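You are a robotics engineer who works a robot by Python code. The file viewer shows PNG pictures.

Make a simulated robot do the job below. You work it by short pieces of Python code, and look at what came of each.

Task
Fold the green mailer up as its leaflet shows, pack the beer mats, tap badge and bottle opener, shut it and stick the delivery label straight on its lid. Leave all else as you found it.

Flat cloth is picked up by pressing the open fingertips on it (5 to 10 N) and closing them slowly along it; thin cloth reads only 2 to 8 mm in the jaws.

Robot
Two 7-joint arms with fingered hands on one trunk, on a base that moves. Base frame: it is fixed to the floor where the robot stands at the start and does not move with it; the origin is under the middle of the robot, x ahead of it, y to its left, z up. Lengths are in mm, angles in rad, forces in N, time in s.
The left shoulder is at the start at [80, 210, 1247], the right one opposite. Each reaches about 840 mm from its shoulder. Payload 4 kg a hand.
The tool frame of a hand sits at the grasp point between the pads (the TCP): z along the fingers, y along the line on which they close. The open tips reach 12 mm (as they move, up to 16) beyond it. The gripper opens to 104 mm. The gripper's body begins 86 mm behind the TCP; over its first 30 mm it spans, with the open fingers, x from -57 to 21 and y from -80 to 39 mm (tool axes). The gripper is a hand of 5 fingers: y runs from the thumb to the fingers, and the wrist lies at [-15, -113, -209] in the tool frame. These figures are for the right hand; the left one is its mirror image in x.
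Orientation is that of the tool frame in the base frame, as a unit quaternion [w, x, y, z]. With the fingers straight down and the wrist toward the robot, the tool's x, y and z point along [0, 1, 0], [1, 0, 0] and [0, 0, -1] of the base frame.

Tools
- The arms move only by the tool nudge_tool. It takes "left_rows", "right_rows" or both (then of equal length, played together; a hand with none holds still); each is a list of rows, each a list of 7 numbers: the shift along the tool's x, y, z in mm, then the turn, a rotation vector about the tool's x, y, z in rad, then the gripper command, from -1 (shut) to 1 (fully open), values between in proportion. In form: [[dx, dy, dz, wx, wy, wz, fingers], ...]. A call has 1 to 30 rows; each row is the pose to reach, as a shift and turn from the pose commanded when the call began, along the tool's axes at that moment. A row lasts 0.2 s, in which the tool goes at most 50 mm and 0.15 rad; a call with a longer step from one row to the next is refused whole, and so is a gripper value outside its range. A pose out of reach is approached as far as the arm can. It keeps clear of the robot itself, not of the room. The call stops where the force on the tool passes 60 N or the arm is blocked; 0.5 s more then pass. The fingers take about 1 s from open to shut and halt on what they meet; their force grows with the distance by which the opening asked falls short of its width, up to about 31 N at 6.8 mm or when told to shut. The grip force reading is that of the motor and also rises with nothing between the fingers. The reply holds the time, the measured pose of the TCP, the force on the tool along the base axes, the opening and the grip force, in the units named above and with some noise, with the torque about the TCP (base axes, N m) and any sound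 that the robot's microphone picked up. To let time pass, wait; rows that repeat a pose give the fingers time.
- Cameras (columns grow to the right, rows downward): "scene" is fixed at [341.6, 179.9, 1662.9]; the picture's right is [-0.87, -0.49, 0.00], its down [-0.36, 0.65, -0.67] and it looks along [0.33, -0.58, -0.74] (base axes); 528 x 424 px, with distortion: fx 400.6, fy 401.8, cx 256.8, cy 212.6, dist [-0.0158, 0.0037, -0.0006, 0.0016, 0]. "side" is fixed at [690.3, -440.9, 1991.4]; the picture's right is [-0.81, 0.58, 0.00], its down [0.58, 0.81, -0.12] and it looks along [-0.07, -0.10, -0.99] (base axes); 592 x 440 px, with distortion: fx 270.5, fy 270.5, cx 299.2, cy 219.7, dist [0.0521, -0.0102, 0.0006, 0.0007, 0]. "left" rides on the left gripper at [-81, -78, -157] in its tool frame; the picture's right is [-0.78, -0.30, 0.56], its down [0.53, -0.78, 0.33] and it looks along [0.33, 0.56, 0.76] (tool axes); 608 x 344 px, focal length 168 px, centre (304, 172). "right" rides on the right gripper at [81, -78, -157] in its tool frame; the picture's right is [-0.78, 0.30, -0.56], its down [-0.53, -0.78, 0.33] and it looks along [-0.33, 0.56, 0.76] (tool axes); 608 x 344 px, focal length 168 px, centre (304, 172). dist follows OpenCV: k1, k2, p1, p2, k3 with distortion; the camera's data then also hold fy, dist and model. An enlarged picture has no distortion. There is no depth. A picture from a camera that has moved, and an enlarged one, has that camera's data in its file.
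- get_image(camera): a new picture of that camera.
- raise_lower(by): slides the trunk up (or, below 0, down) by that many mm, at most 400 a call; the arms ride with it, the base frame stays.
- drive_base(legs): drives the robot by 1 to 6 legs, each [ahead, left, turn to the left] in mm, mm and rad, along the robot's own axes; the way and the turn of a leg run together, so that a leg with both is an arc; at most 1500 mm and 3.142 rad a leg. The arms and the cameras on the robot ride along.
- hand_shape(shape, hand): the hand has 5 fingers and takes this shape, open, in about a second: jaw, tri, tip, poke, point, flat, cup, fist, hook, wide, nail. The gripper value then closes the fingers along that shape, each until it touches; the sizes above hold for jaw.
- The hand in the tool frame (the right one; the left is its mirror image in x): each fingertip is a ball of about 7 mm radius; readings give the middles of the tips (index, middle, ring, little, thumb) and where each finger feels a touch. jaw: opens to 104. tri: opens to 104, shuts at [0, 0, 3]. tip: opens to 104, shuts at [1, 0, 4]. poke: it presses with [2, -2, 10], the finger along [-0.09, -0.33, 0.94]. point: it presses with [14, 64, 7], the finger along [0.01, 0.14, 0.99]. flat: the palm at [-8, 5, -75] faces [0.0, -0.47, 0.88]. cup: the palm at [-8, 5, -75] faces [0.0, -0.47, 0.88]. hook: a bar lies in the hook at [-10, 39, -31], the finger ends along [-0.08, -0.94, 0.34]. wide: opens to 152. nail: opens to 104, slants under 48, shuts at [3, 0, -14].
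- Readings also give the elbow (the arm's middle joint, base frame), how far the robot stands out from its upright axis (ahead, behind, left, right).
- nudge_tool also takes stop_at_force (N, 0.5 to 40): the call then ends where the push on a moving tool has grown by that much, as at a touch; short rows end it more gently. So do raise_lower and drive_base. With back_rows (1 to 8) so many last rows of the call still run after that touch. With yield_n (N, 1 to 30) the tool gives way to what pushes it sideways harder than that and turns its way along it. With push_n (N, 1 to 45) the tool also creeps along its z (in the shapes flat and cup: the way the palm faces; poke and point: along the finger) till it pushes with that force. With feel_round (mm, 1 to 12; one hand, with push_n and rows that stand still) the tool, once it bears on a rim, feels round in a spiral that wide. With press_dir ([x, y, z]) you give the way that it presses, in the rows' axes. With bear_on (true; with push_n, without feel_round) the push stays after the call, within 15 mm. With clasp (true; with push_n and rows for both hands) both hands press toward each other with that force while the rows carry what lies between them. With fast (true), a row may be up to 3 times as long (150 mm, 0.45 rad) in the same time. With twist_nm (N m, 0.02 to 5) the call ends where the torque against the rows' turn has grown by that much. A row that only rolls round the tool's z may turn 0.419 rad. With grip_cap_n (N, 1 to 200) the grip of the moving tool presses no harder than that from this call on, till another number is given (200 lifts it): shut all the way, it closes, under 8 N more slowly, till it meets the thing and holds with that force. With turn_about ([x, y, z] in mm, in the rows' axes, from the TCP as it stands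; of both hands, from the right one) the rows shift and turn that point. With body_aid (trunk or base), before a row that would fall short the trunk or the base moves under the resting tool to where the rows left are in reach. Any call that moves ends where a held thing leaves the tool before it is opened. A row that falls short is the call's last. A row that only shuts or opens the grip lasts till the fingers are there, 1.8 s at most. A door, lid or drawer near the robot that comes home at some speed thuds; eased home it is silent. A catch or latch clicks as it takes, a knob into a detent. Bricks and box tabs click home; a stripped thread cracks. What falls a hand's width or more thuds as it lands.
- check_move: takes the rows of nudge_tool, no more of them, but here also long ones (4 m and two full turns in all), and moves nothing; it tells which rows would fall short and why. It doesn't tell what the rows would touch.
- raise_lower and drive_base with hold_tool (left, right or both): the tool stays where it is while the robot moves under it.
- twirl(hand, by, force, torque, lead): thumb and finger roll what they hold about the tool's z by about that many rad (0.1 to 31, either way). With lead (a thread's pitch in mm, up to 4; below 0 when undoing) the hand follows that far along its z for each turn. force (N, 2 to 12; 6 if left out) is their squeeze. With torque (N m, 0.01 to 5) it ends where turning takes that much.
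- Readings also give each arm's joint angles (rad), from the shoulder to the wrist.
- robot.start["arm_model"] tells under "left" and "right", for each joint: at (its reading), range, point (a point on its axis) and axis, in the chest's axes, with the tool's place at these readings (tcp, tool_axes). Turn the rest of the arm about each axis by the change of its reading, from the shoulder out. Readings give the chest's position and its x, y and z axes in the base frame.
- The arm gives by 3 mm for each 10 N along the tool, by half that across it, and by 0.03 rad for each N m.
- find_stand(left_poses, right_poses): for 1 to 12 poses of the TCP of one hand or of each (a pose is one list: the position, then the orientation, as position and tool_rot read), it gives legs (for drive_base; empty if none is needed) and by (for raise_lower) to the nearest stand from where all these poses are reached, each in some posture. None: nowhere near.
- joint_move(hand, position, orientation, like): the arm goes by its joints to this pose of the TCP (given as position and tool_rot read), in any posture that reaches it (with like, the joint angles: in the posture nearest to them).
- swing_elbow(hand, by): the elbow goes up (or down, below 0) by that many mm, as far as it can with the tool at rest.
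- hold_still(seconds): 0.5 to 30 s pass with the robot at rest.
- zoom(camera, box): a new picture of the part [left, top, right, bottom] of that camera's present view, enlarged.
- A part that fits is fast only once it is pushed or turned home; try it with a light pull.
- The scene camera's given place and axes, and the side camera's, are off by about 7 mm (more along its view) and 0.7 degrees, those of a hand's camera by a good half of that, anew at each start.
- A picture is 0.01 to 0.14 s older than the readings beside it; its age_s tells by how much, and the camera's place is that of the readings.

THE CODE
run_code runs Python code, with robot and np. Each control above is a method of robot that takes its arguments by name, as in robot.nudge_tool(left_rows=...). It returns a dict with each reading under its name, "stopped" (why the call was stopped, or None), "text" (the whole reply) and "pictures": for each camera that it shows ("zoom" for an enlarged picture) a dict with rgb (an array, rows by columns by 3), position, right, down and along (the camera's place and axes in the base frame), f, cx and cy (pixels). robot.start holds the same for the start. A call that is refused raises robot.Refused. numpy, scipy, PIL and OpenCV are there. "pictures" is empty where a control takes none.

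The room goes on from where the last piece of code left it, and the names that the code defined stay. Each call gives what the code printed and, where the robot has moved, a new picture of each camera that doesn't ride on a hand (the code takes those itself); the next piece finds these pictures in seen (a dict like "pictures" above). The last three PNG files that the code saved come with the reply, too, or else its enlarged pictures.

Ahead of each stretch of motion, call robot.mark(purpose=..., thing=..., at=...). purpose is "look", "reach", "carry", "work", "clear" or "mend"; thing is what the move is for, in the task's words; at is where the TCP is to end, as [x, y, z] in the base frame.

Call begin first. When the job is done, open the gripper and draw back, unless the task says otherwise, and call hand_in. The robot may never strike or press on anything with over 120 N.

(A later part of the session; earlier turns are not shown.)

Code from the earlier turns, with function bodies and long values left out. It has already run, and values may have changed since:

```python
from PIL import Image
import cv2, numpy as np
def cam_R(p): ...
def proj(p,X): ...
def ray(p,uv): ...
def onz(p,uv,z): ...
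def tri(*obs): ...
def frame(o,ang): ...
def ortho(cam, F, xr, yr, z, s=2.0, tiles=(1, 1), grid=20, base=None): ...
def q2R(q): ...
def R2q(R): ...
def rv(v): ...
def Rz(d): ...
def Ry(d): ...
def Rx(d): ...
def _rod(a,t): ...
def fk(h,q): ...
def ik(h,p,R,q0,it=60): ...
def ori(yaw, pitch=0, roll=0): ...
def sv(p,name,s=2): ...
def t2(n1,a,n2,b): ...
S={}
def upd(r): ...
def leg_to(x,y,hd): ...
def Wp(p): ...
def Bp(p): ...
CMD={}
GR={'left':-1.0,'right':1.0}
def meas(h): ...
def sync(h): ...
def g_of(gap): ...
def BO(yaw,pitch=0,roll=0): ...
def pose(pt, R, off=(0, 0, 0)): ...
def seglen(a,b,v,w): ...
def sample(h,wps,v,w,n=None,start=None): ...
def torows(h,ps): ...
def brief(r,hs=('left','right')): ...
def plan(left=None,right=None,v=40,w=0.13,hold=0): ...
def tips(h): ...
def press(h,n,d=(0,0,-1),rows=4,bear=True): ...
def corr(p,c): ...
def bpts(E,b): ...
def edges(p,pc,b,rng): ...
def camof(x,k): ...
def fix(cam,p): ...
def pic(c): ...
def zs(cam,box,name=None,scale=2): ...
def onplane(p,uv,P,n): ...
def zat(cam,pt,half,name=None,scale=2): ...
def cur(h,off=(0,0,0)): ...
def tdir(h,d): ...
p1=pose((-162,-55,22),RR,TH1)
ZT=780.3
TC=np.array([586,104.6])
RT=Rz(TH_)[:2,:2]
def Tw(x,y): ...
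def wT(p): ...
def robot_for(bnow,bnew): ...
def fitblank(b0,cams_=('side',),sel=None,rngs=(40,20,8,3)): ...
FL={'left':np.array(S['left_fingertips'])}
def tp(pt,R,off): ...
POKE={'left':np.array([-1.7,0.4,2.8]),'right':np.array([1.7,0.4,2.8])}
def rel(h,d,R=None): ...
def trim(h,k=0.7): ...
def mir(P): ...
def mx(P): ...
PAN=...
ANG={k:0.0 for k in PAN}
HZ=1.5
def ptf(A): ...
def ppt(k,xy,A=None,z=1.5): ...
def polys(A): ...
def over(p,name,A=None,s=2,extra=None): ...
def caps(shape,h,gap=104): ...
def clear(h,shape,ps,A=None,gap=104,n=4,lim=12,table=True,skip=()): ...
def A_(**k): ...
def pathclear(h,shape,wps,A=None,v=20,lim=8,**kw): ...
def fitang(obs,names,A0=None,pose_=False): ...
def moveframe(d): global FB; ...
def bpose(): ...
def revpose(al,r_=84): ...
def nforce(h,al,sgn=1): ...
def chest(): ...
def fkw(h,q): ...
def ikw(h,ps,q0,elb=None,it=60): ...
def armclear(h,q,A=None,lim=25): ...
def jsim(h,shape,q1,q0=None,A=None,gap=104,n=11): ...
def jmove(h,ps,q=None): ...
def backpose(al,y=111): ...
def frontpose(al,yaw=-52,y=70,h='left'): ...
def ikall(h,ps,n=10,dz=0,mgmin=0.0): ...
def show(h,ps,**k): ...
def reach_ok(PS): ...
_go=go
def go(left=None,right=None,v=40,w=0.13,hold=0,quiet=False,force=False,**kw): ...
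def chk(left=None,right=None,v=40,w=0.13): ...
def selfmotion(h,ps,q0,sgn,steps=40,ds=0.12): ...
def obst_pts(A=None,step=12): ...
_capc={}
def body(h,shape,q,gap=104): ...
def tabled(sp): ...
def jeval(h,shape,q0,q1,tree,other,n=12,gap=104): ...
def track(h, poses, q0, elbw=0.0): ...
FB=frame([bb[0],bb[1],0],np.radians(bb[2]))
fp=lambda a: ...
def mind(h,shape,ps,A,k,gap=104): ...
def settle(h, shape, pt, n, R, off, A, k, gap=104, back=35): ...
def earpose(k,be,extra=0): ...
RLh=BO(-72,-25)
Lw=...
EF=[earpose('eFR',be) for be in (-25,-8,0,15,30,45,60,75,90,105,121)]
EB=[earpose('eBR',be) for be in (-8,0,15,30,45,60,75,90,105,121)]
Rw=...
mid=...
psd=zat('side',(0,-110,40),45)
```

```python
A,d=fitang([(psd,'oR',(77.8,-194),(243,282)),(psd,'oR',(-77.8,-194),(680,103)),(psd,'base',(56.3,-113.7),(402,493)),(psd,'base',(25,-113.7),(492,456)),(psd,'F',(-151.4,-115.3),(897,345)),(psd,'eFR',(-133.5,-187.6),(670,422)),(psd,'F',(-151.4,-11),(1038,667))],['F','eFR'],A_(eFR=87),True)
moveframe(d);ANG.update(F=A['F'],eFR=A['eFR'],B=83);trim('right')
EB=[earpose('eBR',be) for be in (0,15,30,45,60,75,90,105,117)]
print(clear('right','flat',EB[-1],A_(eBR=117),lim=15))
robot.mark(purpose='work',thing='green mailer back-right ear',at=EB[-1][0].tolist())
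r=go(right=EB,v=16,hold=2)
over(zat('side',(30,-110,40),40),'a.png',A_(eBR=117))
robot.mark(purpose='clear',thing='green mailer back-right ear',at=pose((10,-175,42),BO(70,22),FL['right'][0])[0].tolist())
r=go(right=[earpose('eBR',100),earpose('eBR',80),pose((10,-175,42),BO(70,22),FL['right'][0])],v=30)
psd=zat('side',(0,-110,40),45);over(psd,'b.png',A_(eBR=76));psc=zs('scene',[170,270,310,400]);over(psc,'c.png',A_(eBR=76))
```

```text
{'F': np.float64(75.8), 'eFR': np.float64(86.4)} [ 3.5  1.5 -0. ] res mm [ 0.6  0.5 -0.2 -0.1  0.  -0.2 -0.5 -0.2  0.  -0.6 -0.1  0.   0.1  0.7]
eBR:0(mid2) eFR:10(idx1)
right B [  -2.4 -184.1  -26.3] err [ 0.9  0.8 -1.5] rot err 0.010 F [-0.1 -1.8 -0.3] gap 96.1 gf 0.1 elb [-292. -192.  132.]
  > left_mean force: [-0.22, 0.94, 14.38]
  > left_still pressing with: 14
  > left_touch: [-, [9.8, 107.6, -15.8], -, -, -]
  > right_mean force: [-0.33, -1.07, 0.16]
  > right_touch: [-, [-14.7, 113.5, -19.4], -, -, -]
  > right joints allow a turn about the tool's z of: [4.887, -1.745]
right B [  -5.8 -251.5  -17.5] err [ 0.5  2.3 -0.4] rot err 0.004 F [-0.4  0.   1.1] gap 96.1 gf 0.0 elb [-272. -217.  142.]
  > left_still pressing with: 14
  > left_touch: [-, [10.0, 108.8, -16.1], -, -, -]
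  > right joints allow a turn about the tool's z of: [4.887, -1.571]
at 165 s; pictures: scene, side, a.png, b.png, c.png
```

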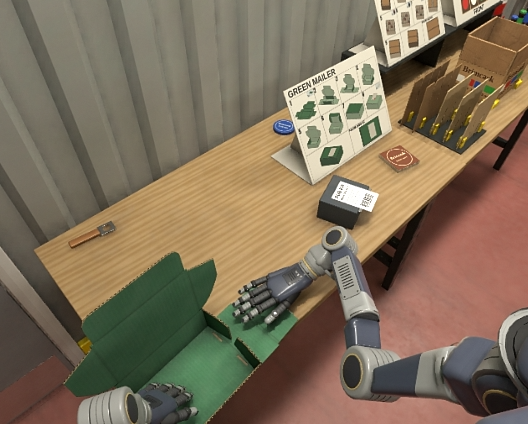

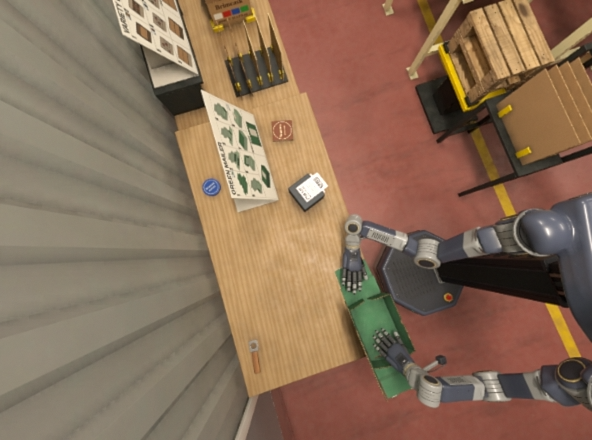

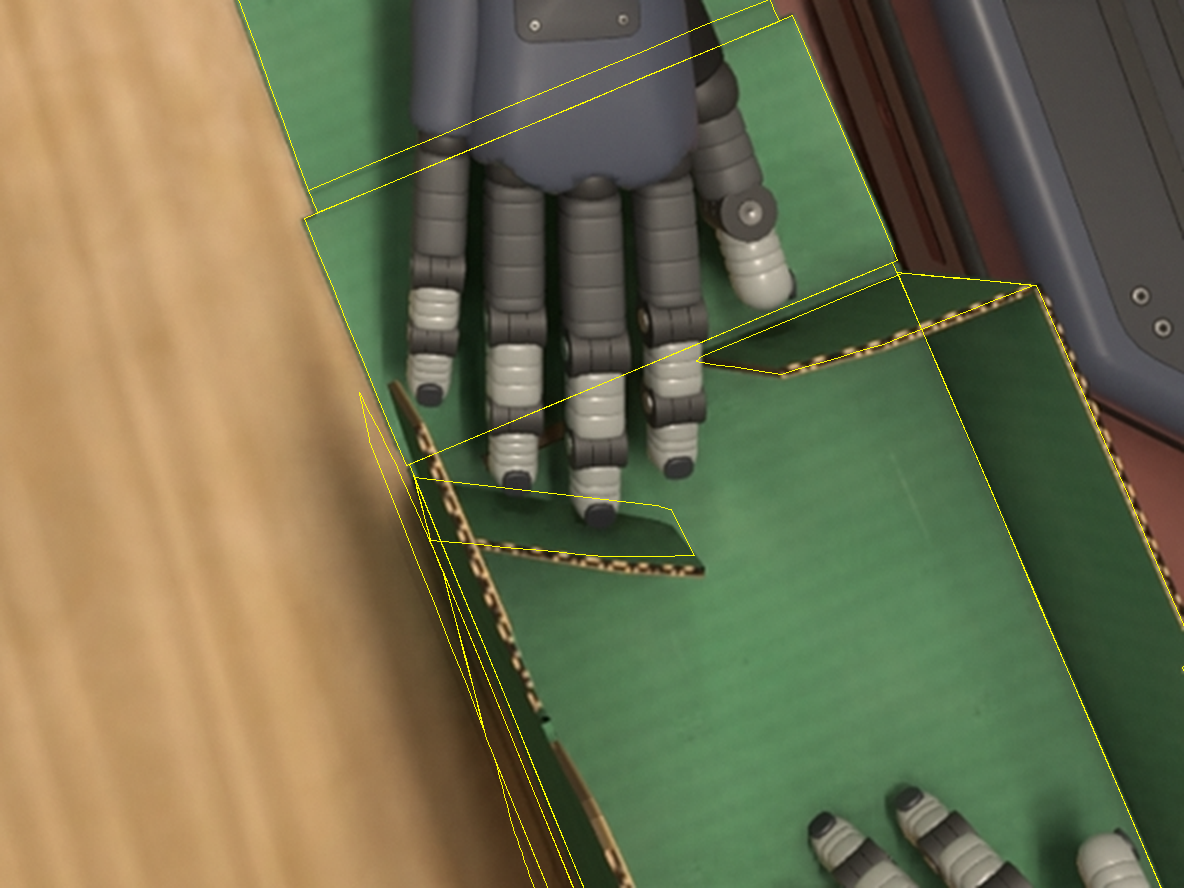

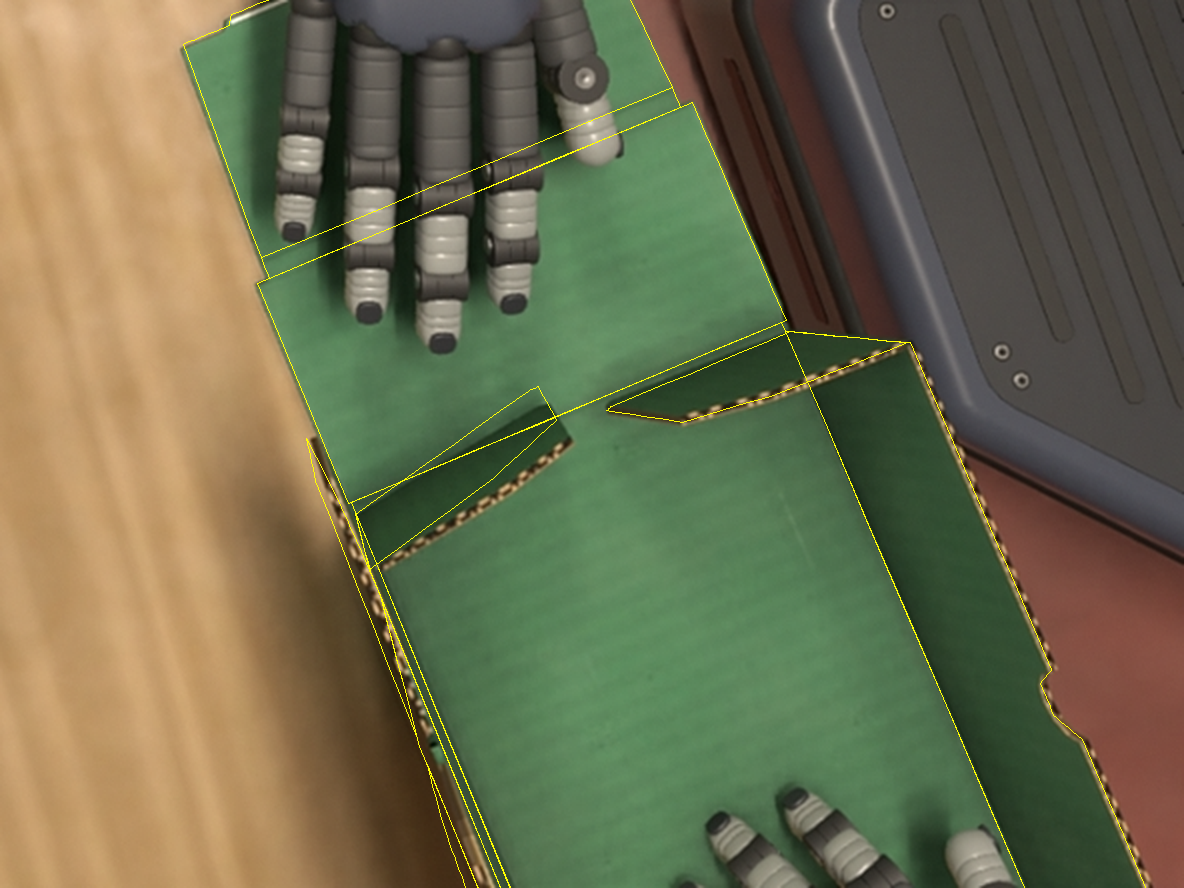

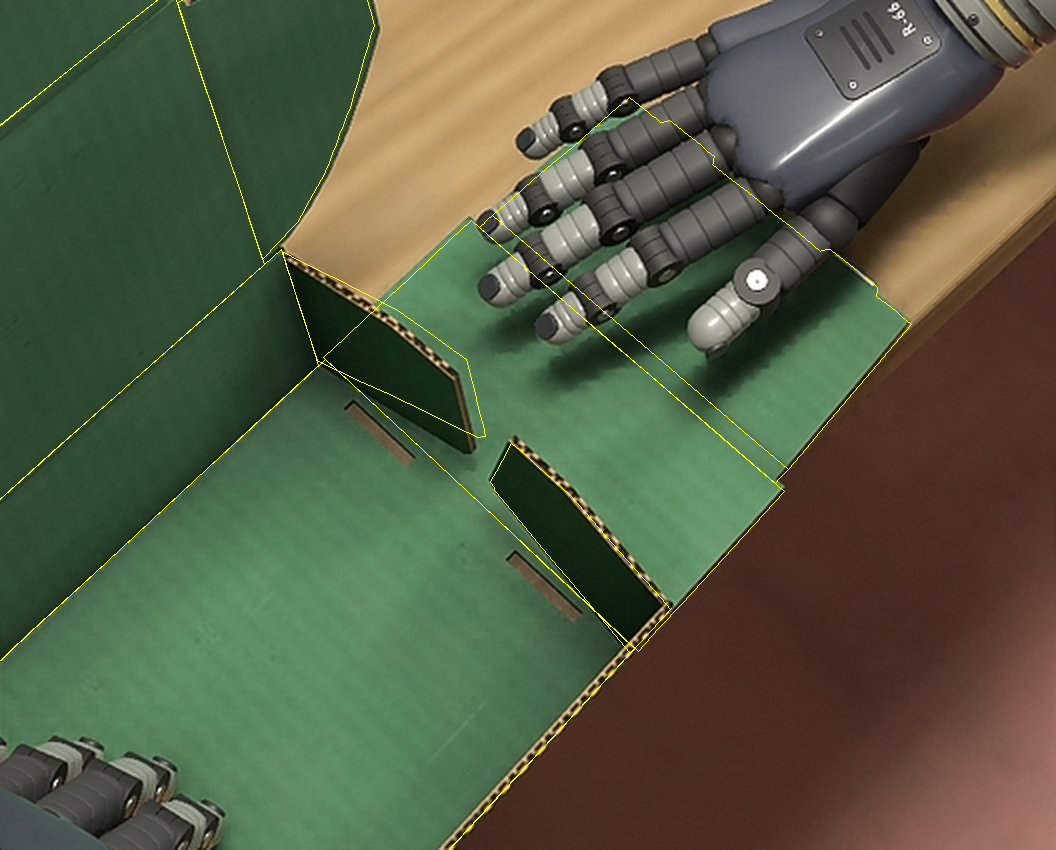

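```python
import inspect
ANG.update(eBR=82,B=84)
print(ANG)
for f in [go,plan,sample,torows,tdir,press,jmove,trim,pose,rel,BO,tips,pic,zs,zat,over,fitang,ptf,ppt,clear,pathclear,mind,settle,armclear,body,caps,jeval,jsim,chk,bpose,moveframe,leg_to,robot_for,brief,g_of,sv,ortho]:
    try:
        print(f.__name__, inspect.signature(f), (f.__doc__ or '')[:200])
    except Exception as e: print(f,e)
print(FL, POKE)
print(PAN)
```

```text
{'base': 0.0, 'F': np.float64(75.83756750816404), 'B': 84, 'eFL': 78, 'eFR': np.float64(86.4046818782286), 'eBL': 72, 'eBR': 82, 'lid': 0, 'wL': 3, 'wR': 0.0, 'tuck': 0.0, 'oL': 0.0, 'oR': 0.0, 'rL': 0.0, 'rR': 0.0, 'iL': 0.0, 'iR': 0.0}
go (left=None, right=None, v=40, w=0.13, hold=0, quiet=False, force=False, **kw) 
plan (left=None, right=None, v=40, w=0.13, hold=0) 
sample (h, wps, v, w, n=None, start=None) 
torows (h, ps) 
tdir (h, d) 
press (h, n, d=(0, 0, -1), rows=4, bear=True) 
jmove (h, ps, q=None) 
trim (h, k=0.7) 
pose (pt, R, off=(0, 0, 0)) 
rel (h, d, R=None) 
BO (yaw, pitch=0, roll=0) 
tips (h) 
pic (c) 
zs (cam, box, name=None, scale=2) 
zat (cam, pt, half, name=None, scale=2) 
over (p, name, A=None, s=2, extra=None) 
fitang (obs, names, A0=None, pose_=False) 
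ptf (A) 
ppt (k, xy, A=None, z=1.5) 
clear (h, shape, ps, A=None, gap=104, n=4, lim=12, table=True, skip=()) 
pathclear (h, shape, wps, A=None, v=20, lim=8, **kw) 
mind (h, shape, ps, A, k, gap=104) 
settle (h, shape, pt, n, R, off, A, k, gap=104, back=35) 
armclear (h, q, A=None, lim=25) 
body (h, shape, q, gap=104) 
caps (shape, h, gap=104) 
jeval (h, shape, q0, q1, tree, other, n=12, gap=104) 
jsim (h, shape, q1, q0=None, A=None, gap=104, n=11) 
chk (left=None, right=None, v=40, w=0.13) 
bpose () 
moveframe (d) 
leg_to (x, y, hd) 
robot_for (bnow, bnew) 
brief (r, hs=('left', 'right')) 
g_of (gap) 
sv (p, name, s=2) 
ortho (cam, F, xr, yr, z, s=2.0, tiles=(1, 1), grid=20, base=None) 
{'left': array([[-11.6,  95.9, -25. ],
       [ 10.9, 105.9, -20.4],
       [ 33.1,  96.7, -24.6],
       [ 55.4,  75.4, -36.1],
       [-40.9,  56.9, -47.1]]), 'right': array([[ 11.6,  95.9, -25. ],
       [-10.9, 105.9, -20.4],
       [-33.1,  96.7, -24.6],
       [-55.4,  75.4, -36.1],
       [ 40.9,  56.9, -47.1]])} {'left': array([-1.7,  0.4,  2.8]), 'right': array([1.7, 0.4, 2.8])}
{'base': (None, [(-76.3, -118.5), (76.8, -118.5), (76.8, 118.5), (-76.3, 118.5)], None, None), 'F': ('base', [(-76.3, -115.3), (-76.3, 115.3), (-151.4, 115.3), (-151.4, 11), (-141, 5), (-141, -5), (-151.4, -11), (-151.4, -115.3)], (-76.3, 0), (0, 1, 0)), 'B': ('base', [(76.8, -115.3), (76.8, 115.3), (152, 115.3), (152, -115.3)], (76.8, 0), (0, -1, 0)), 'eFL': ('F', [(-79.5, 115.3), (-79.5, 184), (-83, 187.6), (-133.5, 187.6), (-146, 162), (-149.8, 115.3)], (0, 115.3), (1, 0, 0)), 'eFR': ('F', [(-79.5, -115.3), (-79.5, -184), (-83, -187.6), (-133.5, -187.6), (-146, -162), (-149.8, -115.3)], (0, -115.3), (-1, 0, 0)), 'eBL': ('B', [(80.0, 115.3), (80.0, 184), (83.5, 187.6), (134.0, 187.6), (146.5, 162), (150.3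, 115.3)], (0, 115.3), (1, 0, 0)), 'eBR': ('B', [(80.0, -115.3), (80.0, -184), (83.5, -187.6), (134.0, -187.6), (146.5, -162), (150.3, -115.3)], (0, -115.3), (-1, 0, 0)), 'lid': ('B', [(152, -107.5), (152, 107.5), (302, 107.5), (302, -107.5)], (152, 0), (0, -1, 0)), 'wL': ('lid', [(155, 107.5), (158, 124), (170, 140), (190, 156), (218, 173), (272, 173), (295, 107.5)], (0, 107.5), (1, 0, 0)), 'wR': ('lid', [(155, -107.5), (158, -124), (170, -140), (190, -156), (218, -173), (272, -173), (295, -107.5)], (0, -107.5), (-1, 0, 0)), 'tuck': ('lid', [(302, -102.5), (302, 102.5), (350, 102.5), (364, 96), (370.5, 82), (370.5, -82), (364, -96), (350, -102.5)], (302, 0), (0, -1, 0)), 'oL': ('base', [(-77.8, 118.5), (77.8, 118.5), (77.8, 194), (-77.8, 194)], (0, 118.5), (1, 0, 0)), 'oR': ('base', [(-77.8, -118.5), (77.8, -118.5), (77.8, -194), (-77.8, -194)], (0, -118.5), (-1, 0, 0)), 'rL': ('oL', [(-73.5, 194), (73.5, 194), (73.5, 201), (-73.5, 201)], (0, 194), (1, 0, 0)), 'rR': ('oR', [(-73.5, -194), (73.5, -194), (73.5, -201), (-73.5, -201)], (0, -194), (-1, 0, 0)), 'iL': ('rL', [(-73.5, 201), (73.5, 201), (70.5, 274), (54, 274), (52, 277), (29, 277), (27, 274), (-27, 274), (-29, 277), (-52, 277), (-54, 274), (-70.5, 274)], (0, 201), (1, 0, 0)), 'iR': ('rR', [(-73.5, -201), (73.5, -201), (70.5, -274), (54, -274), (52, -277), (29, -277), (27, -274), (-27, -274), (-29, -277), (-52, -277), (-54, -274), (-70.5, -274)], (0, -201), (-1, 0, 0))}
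at 165 s; pictures: none, as the robot has not moved
```

```python
p1=zat('scene',(30,-60,30),300,None); over(p1,'a.png')
p2=zat('side',(30,-60,30),300,None); over(p2,'b.png')
p3=pic('right'); over(p3,'c.png')
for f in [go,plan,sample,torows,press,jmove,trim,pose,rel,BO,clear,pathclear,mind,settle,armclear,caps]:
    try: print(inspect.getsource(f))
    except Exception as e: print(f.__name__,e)
```

```text
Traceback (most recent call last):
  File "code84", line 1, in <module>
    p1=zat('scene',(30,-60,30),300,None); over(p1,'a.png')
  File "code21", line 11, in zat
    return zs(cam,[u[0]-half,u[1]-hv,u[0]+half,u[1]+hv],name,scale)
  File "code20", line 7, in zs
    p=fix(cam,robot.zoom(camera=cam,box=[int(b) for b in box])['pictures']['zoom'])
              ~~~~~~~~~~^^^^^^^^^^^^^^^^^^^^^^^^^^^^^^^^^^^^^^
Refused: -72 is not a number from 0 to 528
at 165 s; pictures: none, as the robot has not moved
```

```python
p1=zat('scene',(30,-60,30),130,None); over(p1,'a.png')
p2=zat('side',(30,-60,30),90,None); over(p2,'b.png')
p3=pic('right'); over(p3,'c.png')
```

```text
at 165 s; pictures: a.png, b.png, c.png
```

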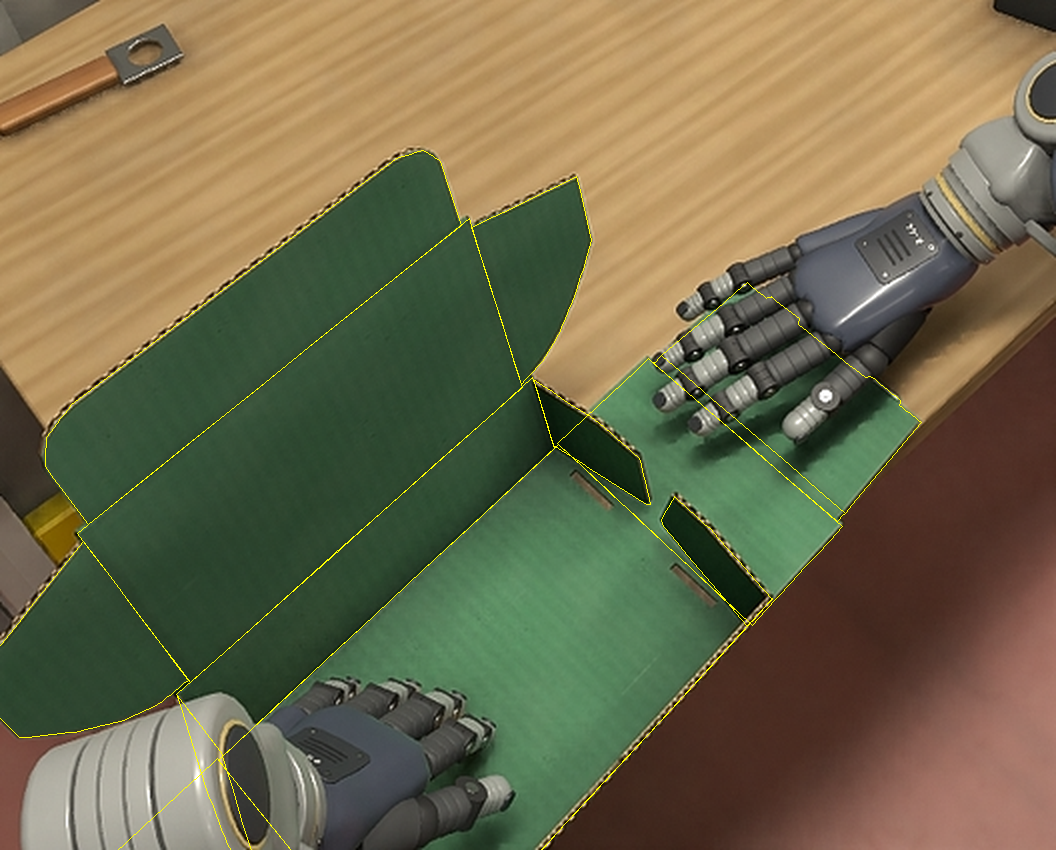

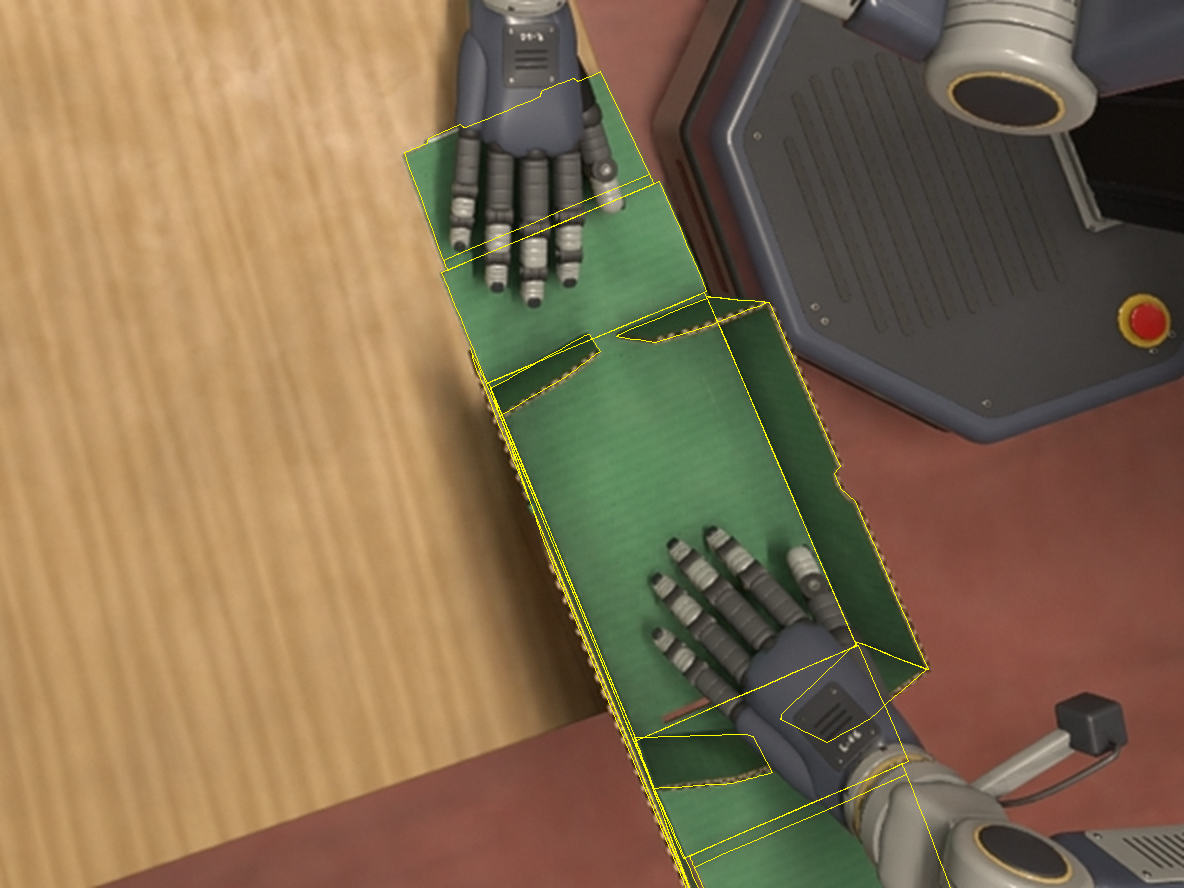

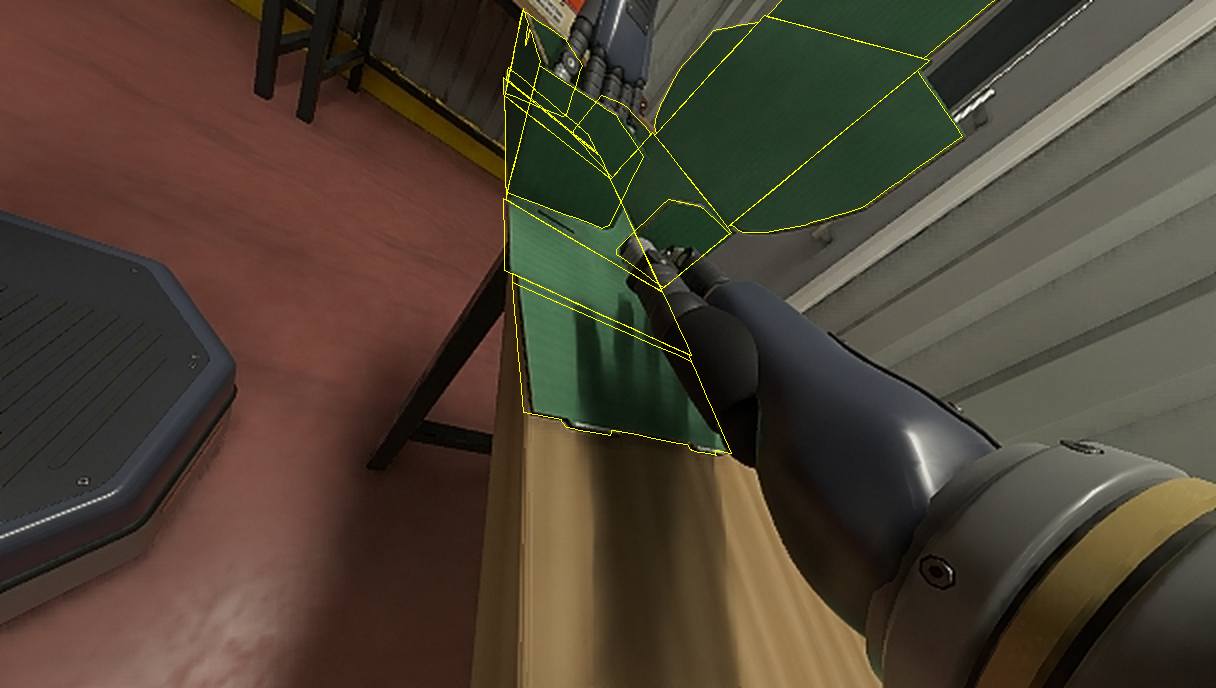

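```python
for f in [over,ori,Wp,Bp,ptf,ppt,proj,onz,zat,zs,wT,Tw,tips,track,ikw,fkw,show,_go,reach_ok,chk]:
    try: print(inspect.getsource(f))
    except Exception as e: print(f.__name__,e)
pz=zs('right',[220,90,380,300],None,1)
im=pz['rgb'].copy()
print(im.shape)
import PIL.Image as I
im=cv2.resize(im,None,fx=2,fy=2,interpolation=cv2.INTER_CUBIC)
for zz,c in((0,(255,0,0)),(-30,(0,255,255))):
  for yy in range(-450,-90,10):
    W=np.r_[TC+RT@np.array([0,yy]),ZT+zz]
    u=proj(pz,W)
    cv2.circle(im,(int(u[0]*2),int(u[1]*2)),2,c,-1)
I.fromarray(im).save('a.png')
for yy in(-200,-280,-300): print(Bp(np.r_[TC+RT@np.array([0,yy]),ZT]))
```

```text
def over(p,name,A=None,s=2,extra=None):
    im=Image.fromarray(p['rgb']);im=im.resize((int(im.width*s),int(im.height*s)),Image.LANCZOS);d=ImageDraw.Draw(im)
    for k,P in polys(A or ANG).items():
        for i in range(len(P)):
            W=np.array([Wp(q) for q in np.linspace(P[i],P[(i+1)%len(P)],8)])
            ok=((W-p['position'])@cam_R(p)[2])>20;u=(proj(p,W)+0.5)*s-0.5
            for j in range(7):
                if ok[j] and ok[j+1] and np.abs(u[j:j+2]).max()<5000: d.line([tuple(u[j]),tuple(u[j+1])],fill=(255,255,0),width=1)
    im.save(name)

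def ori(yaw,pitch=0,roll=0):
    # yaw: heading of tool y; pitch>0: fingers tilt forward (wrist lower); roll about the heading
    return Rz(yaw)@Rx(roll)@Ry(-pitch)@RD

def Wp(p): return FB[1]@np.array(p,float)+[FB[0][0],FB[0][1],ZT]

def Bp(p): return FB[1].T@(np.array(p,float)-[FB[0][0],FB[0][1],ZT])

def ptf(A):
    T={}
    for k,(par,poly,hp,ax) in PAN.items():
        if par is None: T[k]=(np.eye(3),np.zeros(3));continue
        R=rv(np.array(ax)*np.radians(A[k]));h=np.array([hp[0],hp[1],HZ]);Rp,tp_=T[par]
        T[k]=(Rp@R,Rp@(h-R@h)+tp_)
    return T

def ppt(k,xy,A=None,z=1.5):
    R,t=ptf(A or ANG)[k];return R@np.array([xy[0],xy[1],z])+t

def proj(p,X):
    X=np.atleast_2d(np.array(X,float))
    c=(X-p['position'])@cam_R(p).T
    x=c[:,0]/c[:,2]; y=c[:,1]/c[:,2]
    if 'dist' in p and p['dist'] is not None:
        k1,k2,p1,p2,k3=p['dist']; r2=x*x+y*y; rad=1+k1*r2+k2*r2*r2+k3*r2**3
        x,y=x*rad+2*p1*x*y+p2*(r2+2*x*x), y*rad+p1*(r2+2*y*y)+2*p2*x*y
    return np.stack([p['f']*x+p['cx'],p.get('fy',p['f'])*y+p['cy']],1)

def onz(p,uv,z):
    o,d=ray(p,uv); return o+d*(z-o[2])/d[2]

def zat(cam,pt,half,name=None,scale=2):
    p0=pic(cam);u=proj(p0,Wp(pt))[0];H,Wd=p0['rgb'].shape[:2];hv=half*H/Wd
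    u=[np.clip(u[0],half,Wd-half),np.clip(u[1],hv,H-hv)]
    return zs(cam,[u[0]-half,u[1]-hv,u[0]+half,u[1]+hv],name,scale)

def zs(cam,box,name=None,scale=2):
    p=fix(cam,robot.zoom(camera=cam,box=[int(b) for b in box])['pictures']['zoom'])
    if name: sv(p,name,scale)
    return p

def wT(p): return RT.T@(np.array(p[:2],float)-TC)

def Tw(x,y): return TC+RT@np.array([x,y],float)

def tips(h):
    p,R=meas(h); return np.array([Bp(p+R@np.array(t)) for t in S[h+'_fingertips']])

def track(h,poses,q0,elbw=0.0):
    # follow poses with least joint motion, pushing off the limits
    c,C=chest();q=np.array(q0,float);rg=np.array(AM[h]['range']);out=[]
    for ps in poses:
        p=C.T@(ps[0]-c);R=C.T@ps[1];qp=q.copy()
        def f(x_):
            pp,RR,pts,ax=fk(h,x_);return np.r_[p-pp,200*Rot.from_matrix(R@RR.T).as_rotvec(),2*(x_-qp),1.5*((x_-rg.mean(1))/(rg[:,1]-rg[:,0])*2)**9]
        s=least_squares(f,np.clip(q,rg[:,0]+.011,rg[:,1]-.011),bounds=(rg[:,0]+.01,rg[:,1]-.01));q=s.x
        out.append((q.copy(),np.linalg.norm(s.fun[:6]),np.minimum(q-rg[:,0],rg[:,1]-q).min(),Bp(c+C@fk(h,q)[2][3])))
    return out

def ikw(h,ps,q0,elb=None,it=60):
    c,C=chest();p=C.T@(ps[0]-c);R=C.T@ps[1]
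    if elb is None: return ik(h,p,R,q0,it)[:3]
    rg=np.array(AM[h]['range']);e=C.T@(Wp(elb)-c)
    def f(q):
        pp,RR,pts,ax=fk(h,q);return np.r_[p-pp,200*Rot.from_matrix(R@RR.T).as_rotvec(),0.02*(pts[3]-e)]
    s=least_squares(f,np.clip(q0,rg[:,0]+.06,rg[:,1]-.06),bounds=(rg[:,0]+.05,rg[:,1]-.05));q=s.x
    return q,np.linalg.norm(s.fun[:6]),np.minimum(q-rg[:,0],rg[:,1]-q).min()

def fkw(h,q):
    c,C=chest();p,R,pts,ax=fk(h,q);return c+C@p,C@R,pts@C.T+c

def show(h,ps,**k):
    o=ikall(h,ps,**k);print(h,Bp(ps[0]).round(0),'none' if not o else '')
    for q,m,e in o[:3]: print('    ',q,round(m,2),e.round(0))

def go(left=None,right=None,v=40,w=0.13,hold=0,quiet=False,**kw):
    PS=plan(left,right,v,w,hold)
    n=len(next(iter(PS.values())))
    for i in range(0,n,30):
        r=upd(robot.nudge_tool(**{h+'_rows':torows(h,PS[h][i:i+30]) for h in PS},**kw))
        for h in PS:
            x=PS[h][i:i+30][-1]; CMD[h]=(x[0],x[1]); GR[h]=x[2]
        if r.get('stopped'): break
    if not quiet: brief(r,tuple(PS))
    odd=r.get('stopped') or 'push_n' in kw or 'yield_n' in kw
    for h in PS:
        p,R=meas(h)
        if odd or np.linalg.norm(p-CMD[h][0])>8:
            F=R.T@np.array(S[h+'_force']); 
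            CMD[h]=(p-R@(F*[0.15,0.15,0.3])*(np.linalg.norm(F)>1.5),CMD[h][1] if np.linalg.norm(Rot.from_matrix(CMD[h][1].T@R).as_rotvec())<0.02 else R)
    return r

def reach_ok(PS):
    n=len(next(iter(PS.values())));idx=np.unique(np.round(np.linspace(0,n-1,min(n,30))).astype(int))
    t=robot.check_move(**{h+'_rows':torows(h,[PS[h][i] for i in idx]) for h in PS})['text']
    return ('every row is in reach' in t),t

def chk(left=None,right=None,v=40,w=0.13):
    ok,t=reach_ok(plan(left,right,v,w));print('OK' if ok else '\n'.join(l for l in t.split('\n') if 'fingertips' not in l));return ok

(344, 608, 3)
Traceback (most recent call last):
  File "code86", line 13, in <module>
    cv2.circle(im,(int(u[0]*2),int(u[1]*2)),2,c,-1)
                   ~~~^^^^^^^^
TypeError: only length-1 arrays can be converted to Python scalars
at 165 s; pictures: 427_zoom.png
```

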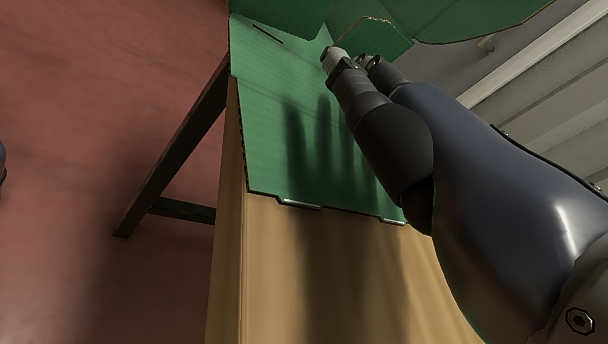

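```python
pz=zs('right',[190,100,360,196],None,1)
im=cv2.resize(pz['rgb'].copy(),None,fx=2,fy=2,interpolation=cv2.INTER_CUBIC)
pz2=zs('right',[170,170,340,266],None,1)
im2=cv2.resize(pz2['rgb'].copy(),None,fx=2,fy=2,interpolation=cv2.INTER_CUBIC)
for P_,I_ in((pz,im),(pz2,im2)):
  for zz,c in((0,(255,0,0)),(-30,(0,255,255))):
    for yy in range(-450,-90,10):
      u=proj(P_,np.r_[Tw(0,yy),ZT+zz])[0]
      cv2.circle(I_,(int(u[0]*2),int(u[1]*2)),2,c,-1)
Image.fromarray(np.vstack([im,im2])).save('a.png')
for yy in(-200,-280,-300): print(Bp(np.r_[Tw(0,yy),ZT]))
print(S['right_joints'] if 'right_joints' in S else S.keys())
```

```text
[-60.16 -95.76   0.  ]
[ -65.64 -175.57    0.  ]
[ -67.01 -195.53    0.  ]
dict_keys(['stopped', 'text', 't', 'left_position', 'left_tool_rot', 'left_force', 'left_torque', 'left_finger_gap', 'left_grasp_force', 'left_shape', 'left_fingertips', 'left_joint angles', 'left_elbow', 'right_position', 'right_tool_rot', 'right_force', 'right_torque', 'right_finger_gap', 'right_grasp_force', 'right_shape', 'right_fingertips', 'right_joint angles', 'right_elbow', 'trunk travel left (down, up)', 'robot x, y, heading', 'stands out', 'chest position', 'chest axes', 'arm_model', "left joints allow a turn about the tool's z of", "right joints allow a turn about the tool's z of", 'left_touch', 'stopped in row 10 (left hand)', 'left_mean force', 'left_still pressing with', 'right_mean force', 'right_touch', 'stopped in row 6 (right hand)', 'stopped in row 4 (right hand)', 'stopped in row 7 (right hand)', 'stopped in row 8 (right hand)', 'right_still pressing with', 'stopped in row 4 (left hand)', 'stopped in row 3 (right hand)', 'left hand out of reach, approached as far as the arm can'])
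at 165 s; pictures: a.png
```

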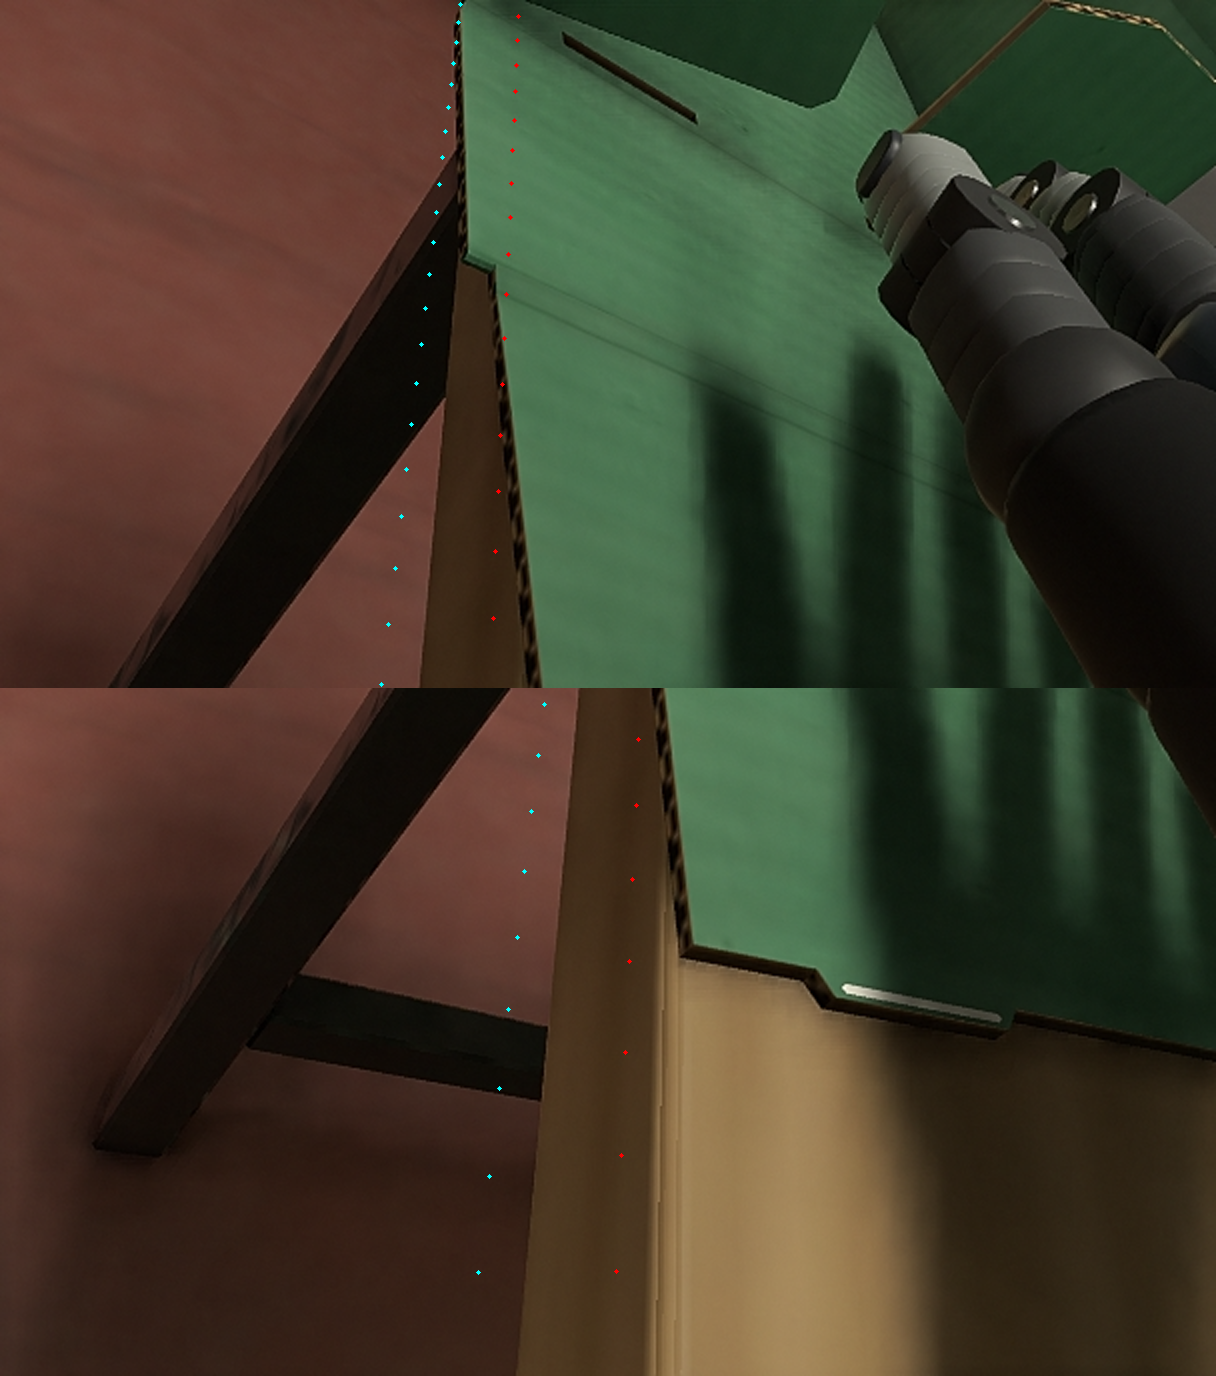

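```python
for uv in[(660,1000-688),(648,1370-688)]:
    print(Bp(onz(pz2,(uv[0]/2,uv[1]/2),ZT-1)))
print(Bp(onz(pz2,(682/2,(957-688)/2),ZT)), Bp(onz(pz,(463/2,262/2),ZT)))
def flapang(h,shape,ps,side,A=None,gap=104):
    # least angle of the straight side flap that clears the hand
    key=(h,shape,gap,'full')
    if key not in _capc: _capc[key]=caps(shape,h,gap)
    Sx,nm=_capc[key];P=(Sx[:,:3]@ps[1].T+ps[0]-[FB[0][0],FB[0][1],ZT])@FB[1]
    sg=-1 if side=='R' else 1
    u=sg*P[:,1]-118.5;z=P[:,2]-HZ;rr=np.hypot(u,z);x=np.abs(P[:,0])
    hw=np.where(rr<75.5,77.8,np.where(rr<160,73.5,-1e3))
    re=Sx[:,3]**2-np.maximum(0,x-hw)**2
    ok=(re>0)&(rr>12)
    if not ok.any(): return None
    re=np.sqrt(np.maximum(re,0))+HZ
    a=np.degrees(np.arctan2(z,u)+np.arcsin(np.clip(re/rr,0,1)));a[~ok]=-99;i=a.argmax()
    return round(a[i]),nm[i],'l',round(rr[i]),'x',round(P[i,0])
print('HZ',HZ)
ring=FL['right'][2];mid=FL['right'][1]
def fp(th,l,x,sg=-1,r=7):
    t=np.radians(th);return (x,sg*(118.5+l*np.cos(t)+(r+HZ)*np.sin(t)),HZ+l*np.sin(t)-(r+HZ)*np.cos(t))
wps=[pose((-80,-200,45),BO(50,32,-5),ring),
     pose((-97,-186,12),BO(36,42,-14),ring),
     pose((-92,-184,-14),BO(32,45,-16),ring),
     pose((-72.5,-184,-13),BO(32,45,-16),ring),
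     pose((-72.5,-184,2),BO(32,45,-18),ring),
     pose((-70,-184,10),BO(33,44,-20),ring),
     pose((-56,-184,22),BO(38,42,-22),ring),
     pose(fp(45,66,-52),BO(50,35,-18),mid),
     pose(fp(65,66,-35),BO(65,25,-8),mid),
     pose(fp(80,64,-20),BO(75,18,0),mid),
     pose(fp(91,62,-12),BO(78,14,0),mid)]
ps_=sample('right',wps,15,0.13)
tr=track('right',ps_,S['right_joint angles'])
for x_,t_ in zip(ps_,tr):
    print(Bp(x_[0]+x_[1]@ring).round(0),Bp(x_[0]+x_[1]@mid).round(0),flapang('right','flat',x_,'R'),clear('right','flat',x_,lim=6,skip=('oR','rR','iR')),'|',round(t_[1],1),round(t_[2],2),t_[3].round(0))
chk(right=wps)
```

```text
[ -68.63 -278.49   -1.  ]
[ -71.32 -312.65   -1.  ]
[ -66.4  -273.65    0.  ] [ -73.85 -192.44    0.  ]
HZ 1.5
[  39. -190.   42.] [  22. -173.   42.] (44, np.str_('mid2'), 'l', 67, 'x', 22)  | 0.0 0.16 [-294. -219.  131.]
[  25. -191.   43.] [   9. -173.   42.] (44, np.str_('mid2'), 'l', 68, 'x', 10)  | 0.0 0.18 [-317. -217.  120.]
[  12. -192.   43.] [  -4. -173.   42.] (44, np.str_('mid2'), 'l', 68, 'x', -3)  | 0.0 0.21 [-341. -215.  112.]
[  -2. -193.   43.] [ -17. -174.   43.] (44, np.str_('mid2'), 'l', 69, 'x', -16)  | 0.0 0.24 [-366. -213.  106.]
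[ -16. -195.   44.] [ -30. -175.   43.] (44, np.str_('idx2'), 'l', 67, 'x', -55)  | 0.0 0.28 [-390. -211.  101.]
[ -30. -196.   44.] [ -43. -175.   43.] (44, np.str_('idx2'), 'l', 67, 'x', -68)  | 0.0 0.32 [-415. -208.   99.]
[ -44. -197.   44.] [ -57. -176.   44.] (43, np.str_('idx2'), 'l', 67, 'x', -81)  | 0.0 0.37 [-440. -207.   99.]
[ -58. -198.   45.] [ -70. -177.   44.] (43, np.str_('mid2'), 'l', 72, 'x', -70)  | 0.0 0.42 [-465. -205.  101.]
[ -73. -199.   45.] [ -84. -178.   44.] (40, np.str_('mid2'), 'l', 73, 'x', -83)  | 0.0 0.47 [-490. -204.  105.]
[ -82. -198.   41.] [ -92. -176.   40.] None  | 0.0 0.57 [-515. -201.  112.]
[ -86. -195.   32.] [ -95. -172.   30.] None  | 0.0 0.69 [-535. -196.  119.]
[ -91. -191.   23.] [ -98. -167.   21.] None  | 0.0 0.78 [-548. -190.  125.]
[ -96. -187.   14.] [-102. -163.   11.] None  | 0.0 0.75 [-557. -183.  130.]
[ -95. -185.    2.] [-100. -161.   -1.] None  | 0.0 0.64 [-553. -180.  128.]
[ -93. -184.  -11.] [ -97. -160.  -14.] None  | 0.0 0.54 [-547. -179.  126.]
[ -81. -184.  -13.] [ -85. -160.  -16.] (-6, np.str_('ring2'), 'l', 67, 'x', -81)  | 0.0 0.52 [-538. -181.  122.]
[ -72. -184.   -7.] [ -76. -160.  -10.] (1, np.str_('ring2'), 'l', 68, 'x', -78) table:-1(ring2) | 0.0 0.54 [-536. -182.  121.]
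[ -71. -184.    7.] [ -75. -160.    3.] (13, np.str_('mid2'), 'l', 44, 'x', -79) table:2(ring2) | 0.0 0.56 [-540. -181.  122.]
[ -63. -184.   16.] [ -68. -161.   11.] (24, np.str_('mid2'), 'l', 43, 'x', -68) table:4(mid2) | 0.0 0.61 [-532. -185.  119.]
[ -55. -185.   24.] [ -61. -162.   19.] (32, np.str_('mid2'), 'l', 46, 'x', -61)  | 0.0 0.69 [-519. -190.  114.]
[ -49. -188.   34.] [ -57. -166.   28.] (39, np.str_('mid2'), 'l', 54, 'x', -57)  | 0.0 0.76 [-503. -194.  109.]
[ -44. -191.   43.] [ -53. -170.   38.] (43, np.str_('mid2'), 'l', 63, 'x', -53)  | 0.0 0.64 [-483. -198.  104.]
[ -36. -188.   51.] [ -48. -167.   46.] (50, np.str_('mid2'), 'l', 66, 'x', -47)  | 0.0 0.53 [-457. -204.  100.]
[ -27. -180.   56.] [ -41. -161.   52.] (57, np.str_('mid2'), 'l', 65, 'x', -41)  | 0.0 0.4 [-427. -212.   99.]
[ -19. -173.   61.] [ -35. -154.   58.] (65, np.str_('mid2'), 'l', 66, 'x', -35)  | 0.0 0.29 [-396. -222.  101.]
[  -9. -163.   63.] [ -27. -146.   60.] (73, np.str_('mid2'), 'l', 65, 'x', -27)  | 0.0 0.2 [-366. -234.  106.]
[  -1. -153.   64.] [ -20. -137.   63.] (81, np.str_('mid2'), 'l', 64, 'x', -19)  | 0.0 0.15 [-339. -250.  114.]
[   8. -140.   65.] [ -12. -126.   64.] (91, np.str_('mid2'), 'l', 62, 'x', -12) eFR:0(mid2) | 0.0 0.16 [-327. -260.  119.]
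OK
at 165 s; pictures: scene, side
```

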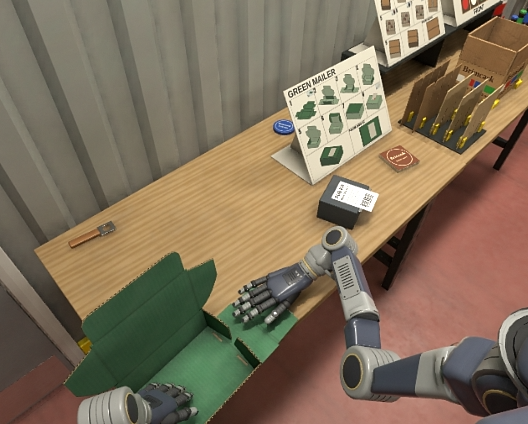

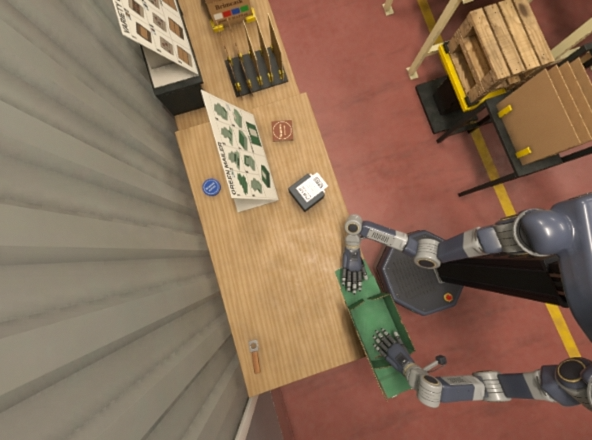

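```python
robot.mark(purpose='work',thing='mailer base',at=[float(v) for v in CMD['left'][0]])
press('left',21)
w1=[pose((-80,-200,45),BO(50,32,-5),ring),
     pose((-97,-186,12),BO(36,42,-14),ring),
     pose((-92,-184,-13),BO(32,45,-17),ring),
     pose((-78,-184,-14),BO(32,45,-17),ring)]
robot.mark(purpose='reach',thing='right side wall of the mailer',at=[float(v) for v in w1[-1][0]])
go(right=w1,v=30)
print(tips('right').round(1))
p3=pic('right'); over(p3,'c.png')
p1=zat('scene',(-60,-170,0),45,None); over(p1,'a.png')
p2=zat('side',(-60,-170,0),30,None); over(p2,'b.png')
```

```text
left B [-36.7 115.8  26.6] err [ 0.2 -1.7 -0.7] rot err 0.068 F [-0.1  2.5 19.5] gap 95.7 gf 0.0 elb [-276.  282.  139.]
  > left_mean force: [-0.56, 2.09, 17.29]
  > left_still pressing with: 21
  > left_touch: [-, [10.2, 109.8, -16.7], -, -, -]
  > right_mean force: [-0.02, -0.19, -0.19]
  > left joints allow a turn about the tool's z of: [2.443, -1.92]
right B [-123.9 -203.4 -105.1] err [0.8 2.1 0.6] rot err 0.002 F [0.7 0.2 0. ] gap 96.1 gf 0.1 elb [-553. -208.  122.]
  > left_still pressing with: 21
  > left_touch: [-, [10.3, 108.2, -15.8], -, -, -]
  > right joints allow a turn about the tool's z of: [0.873, -4.014]
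[[-100.6 -145.5  -25.7]
 [ -81.4 -157.1  -17.1]
 [ -76.7 -180.3  -13.2]
 [ -86.  -213.8  -13.2]
 [-149.3 -148.9  -46.3]]
at 168 s; pictures: scene, side, c.png, a.png, b.png
```

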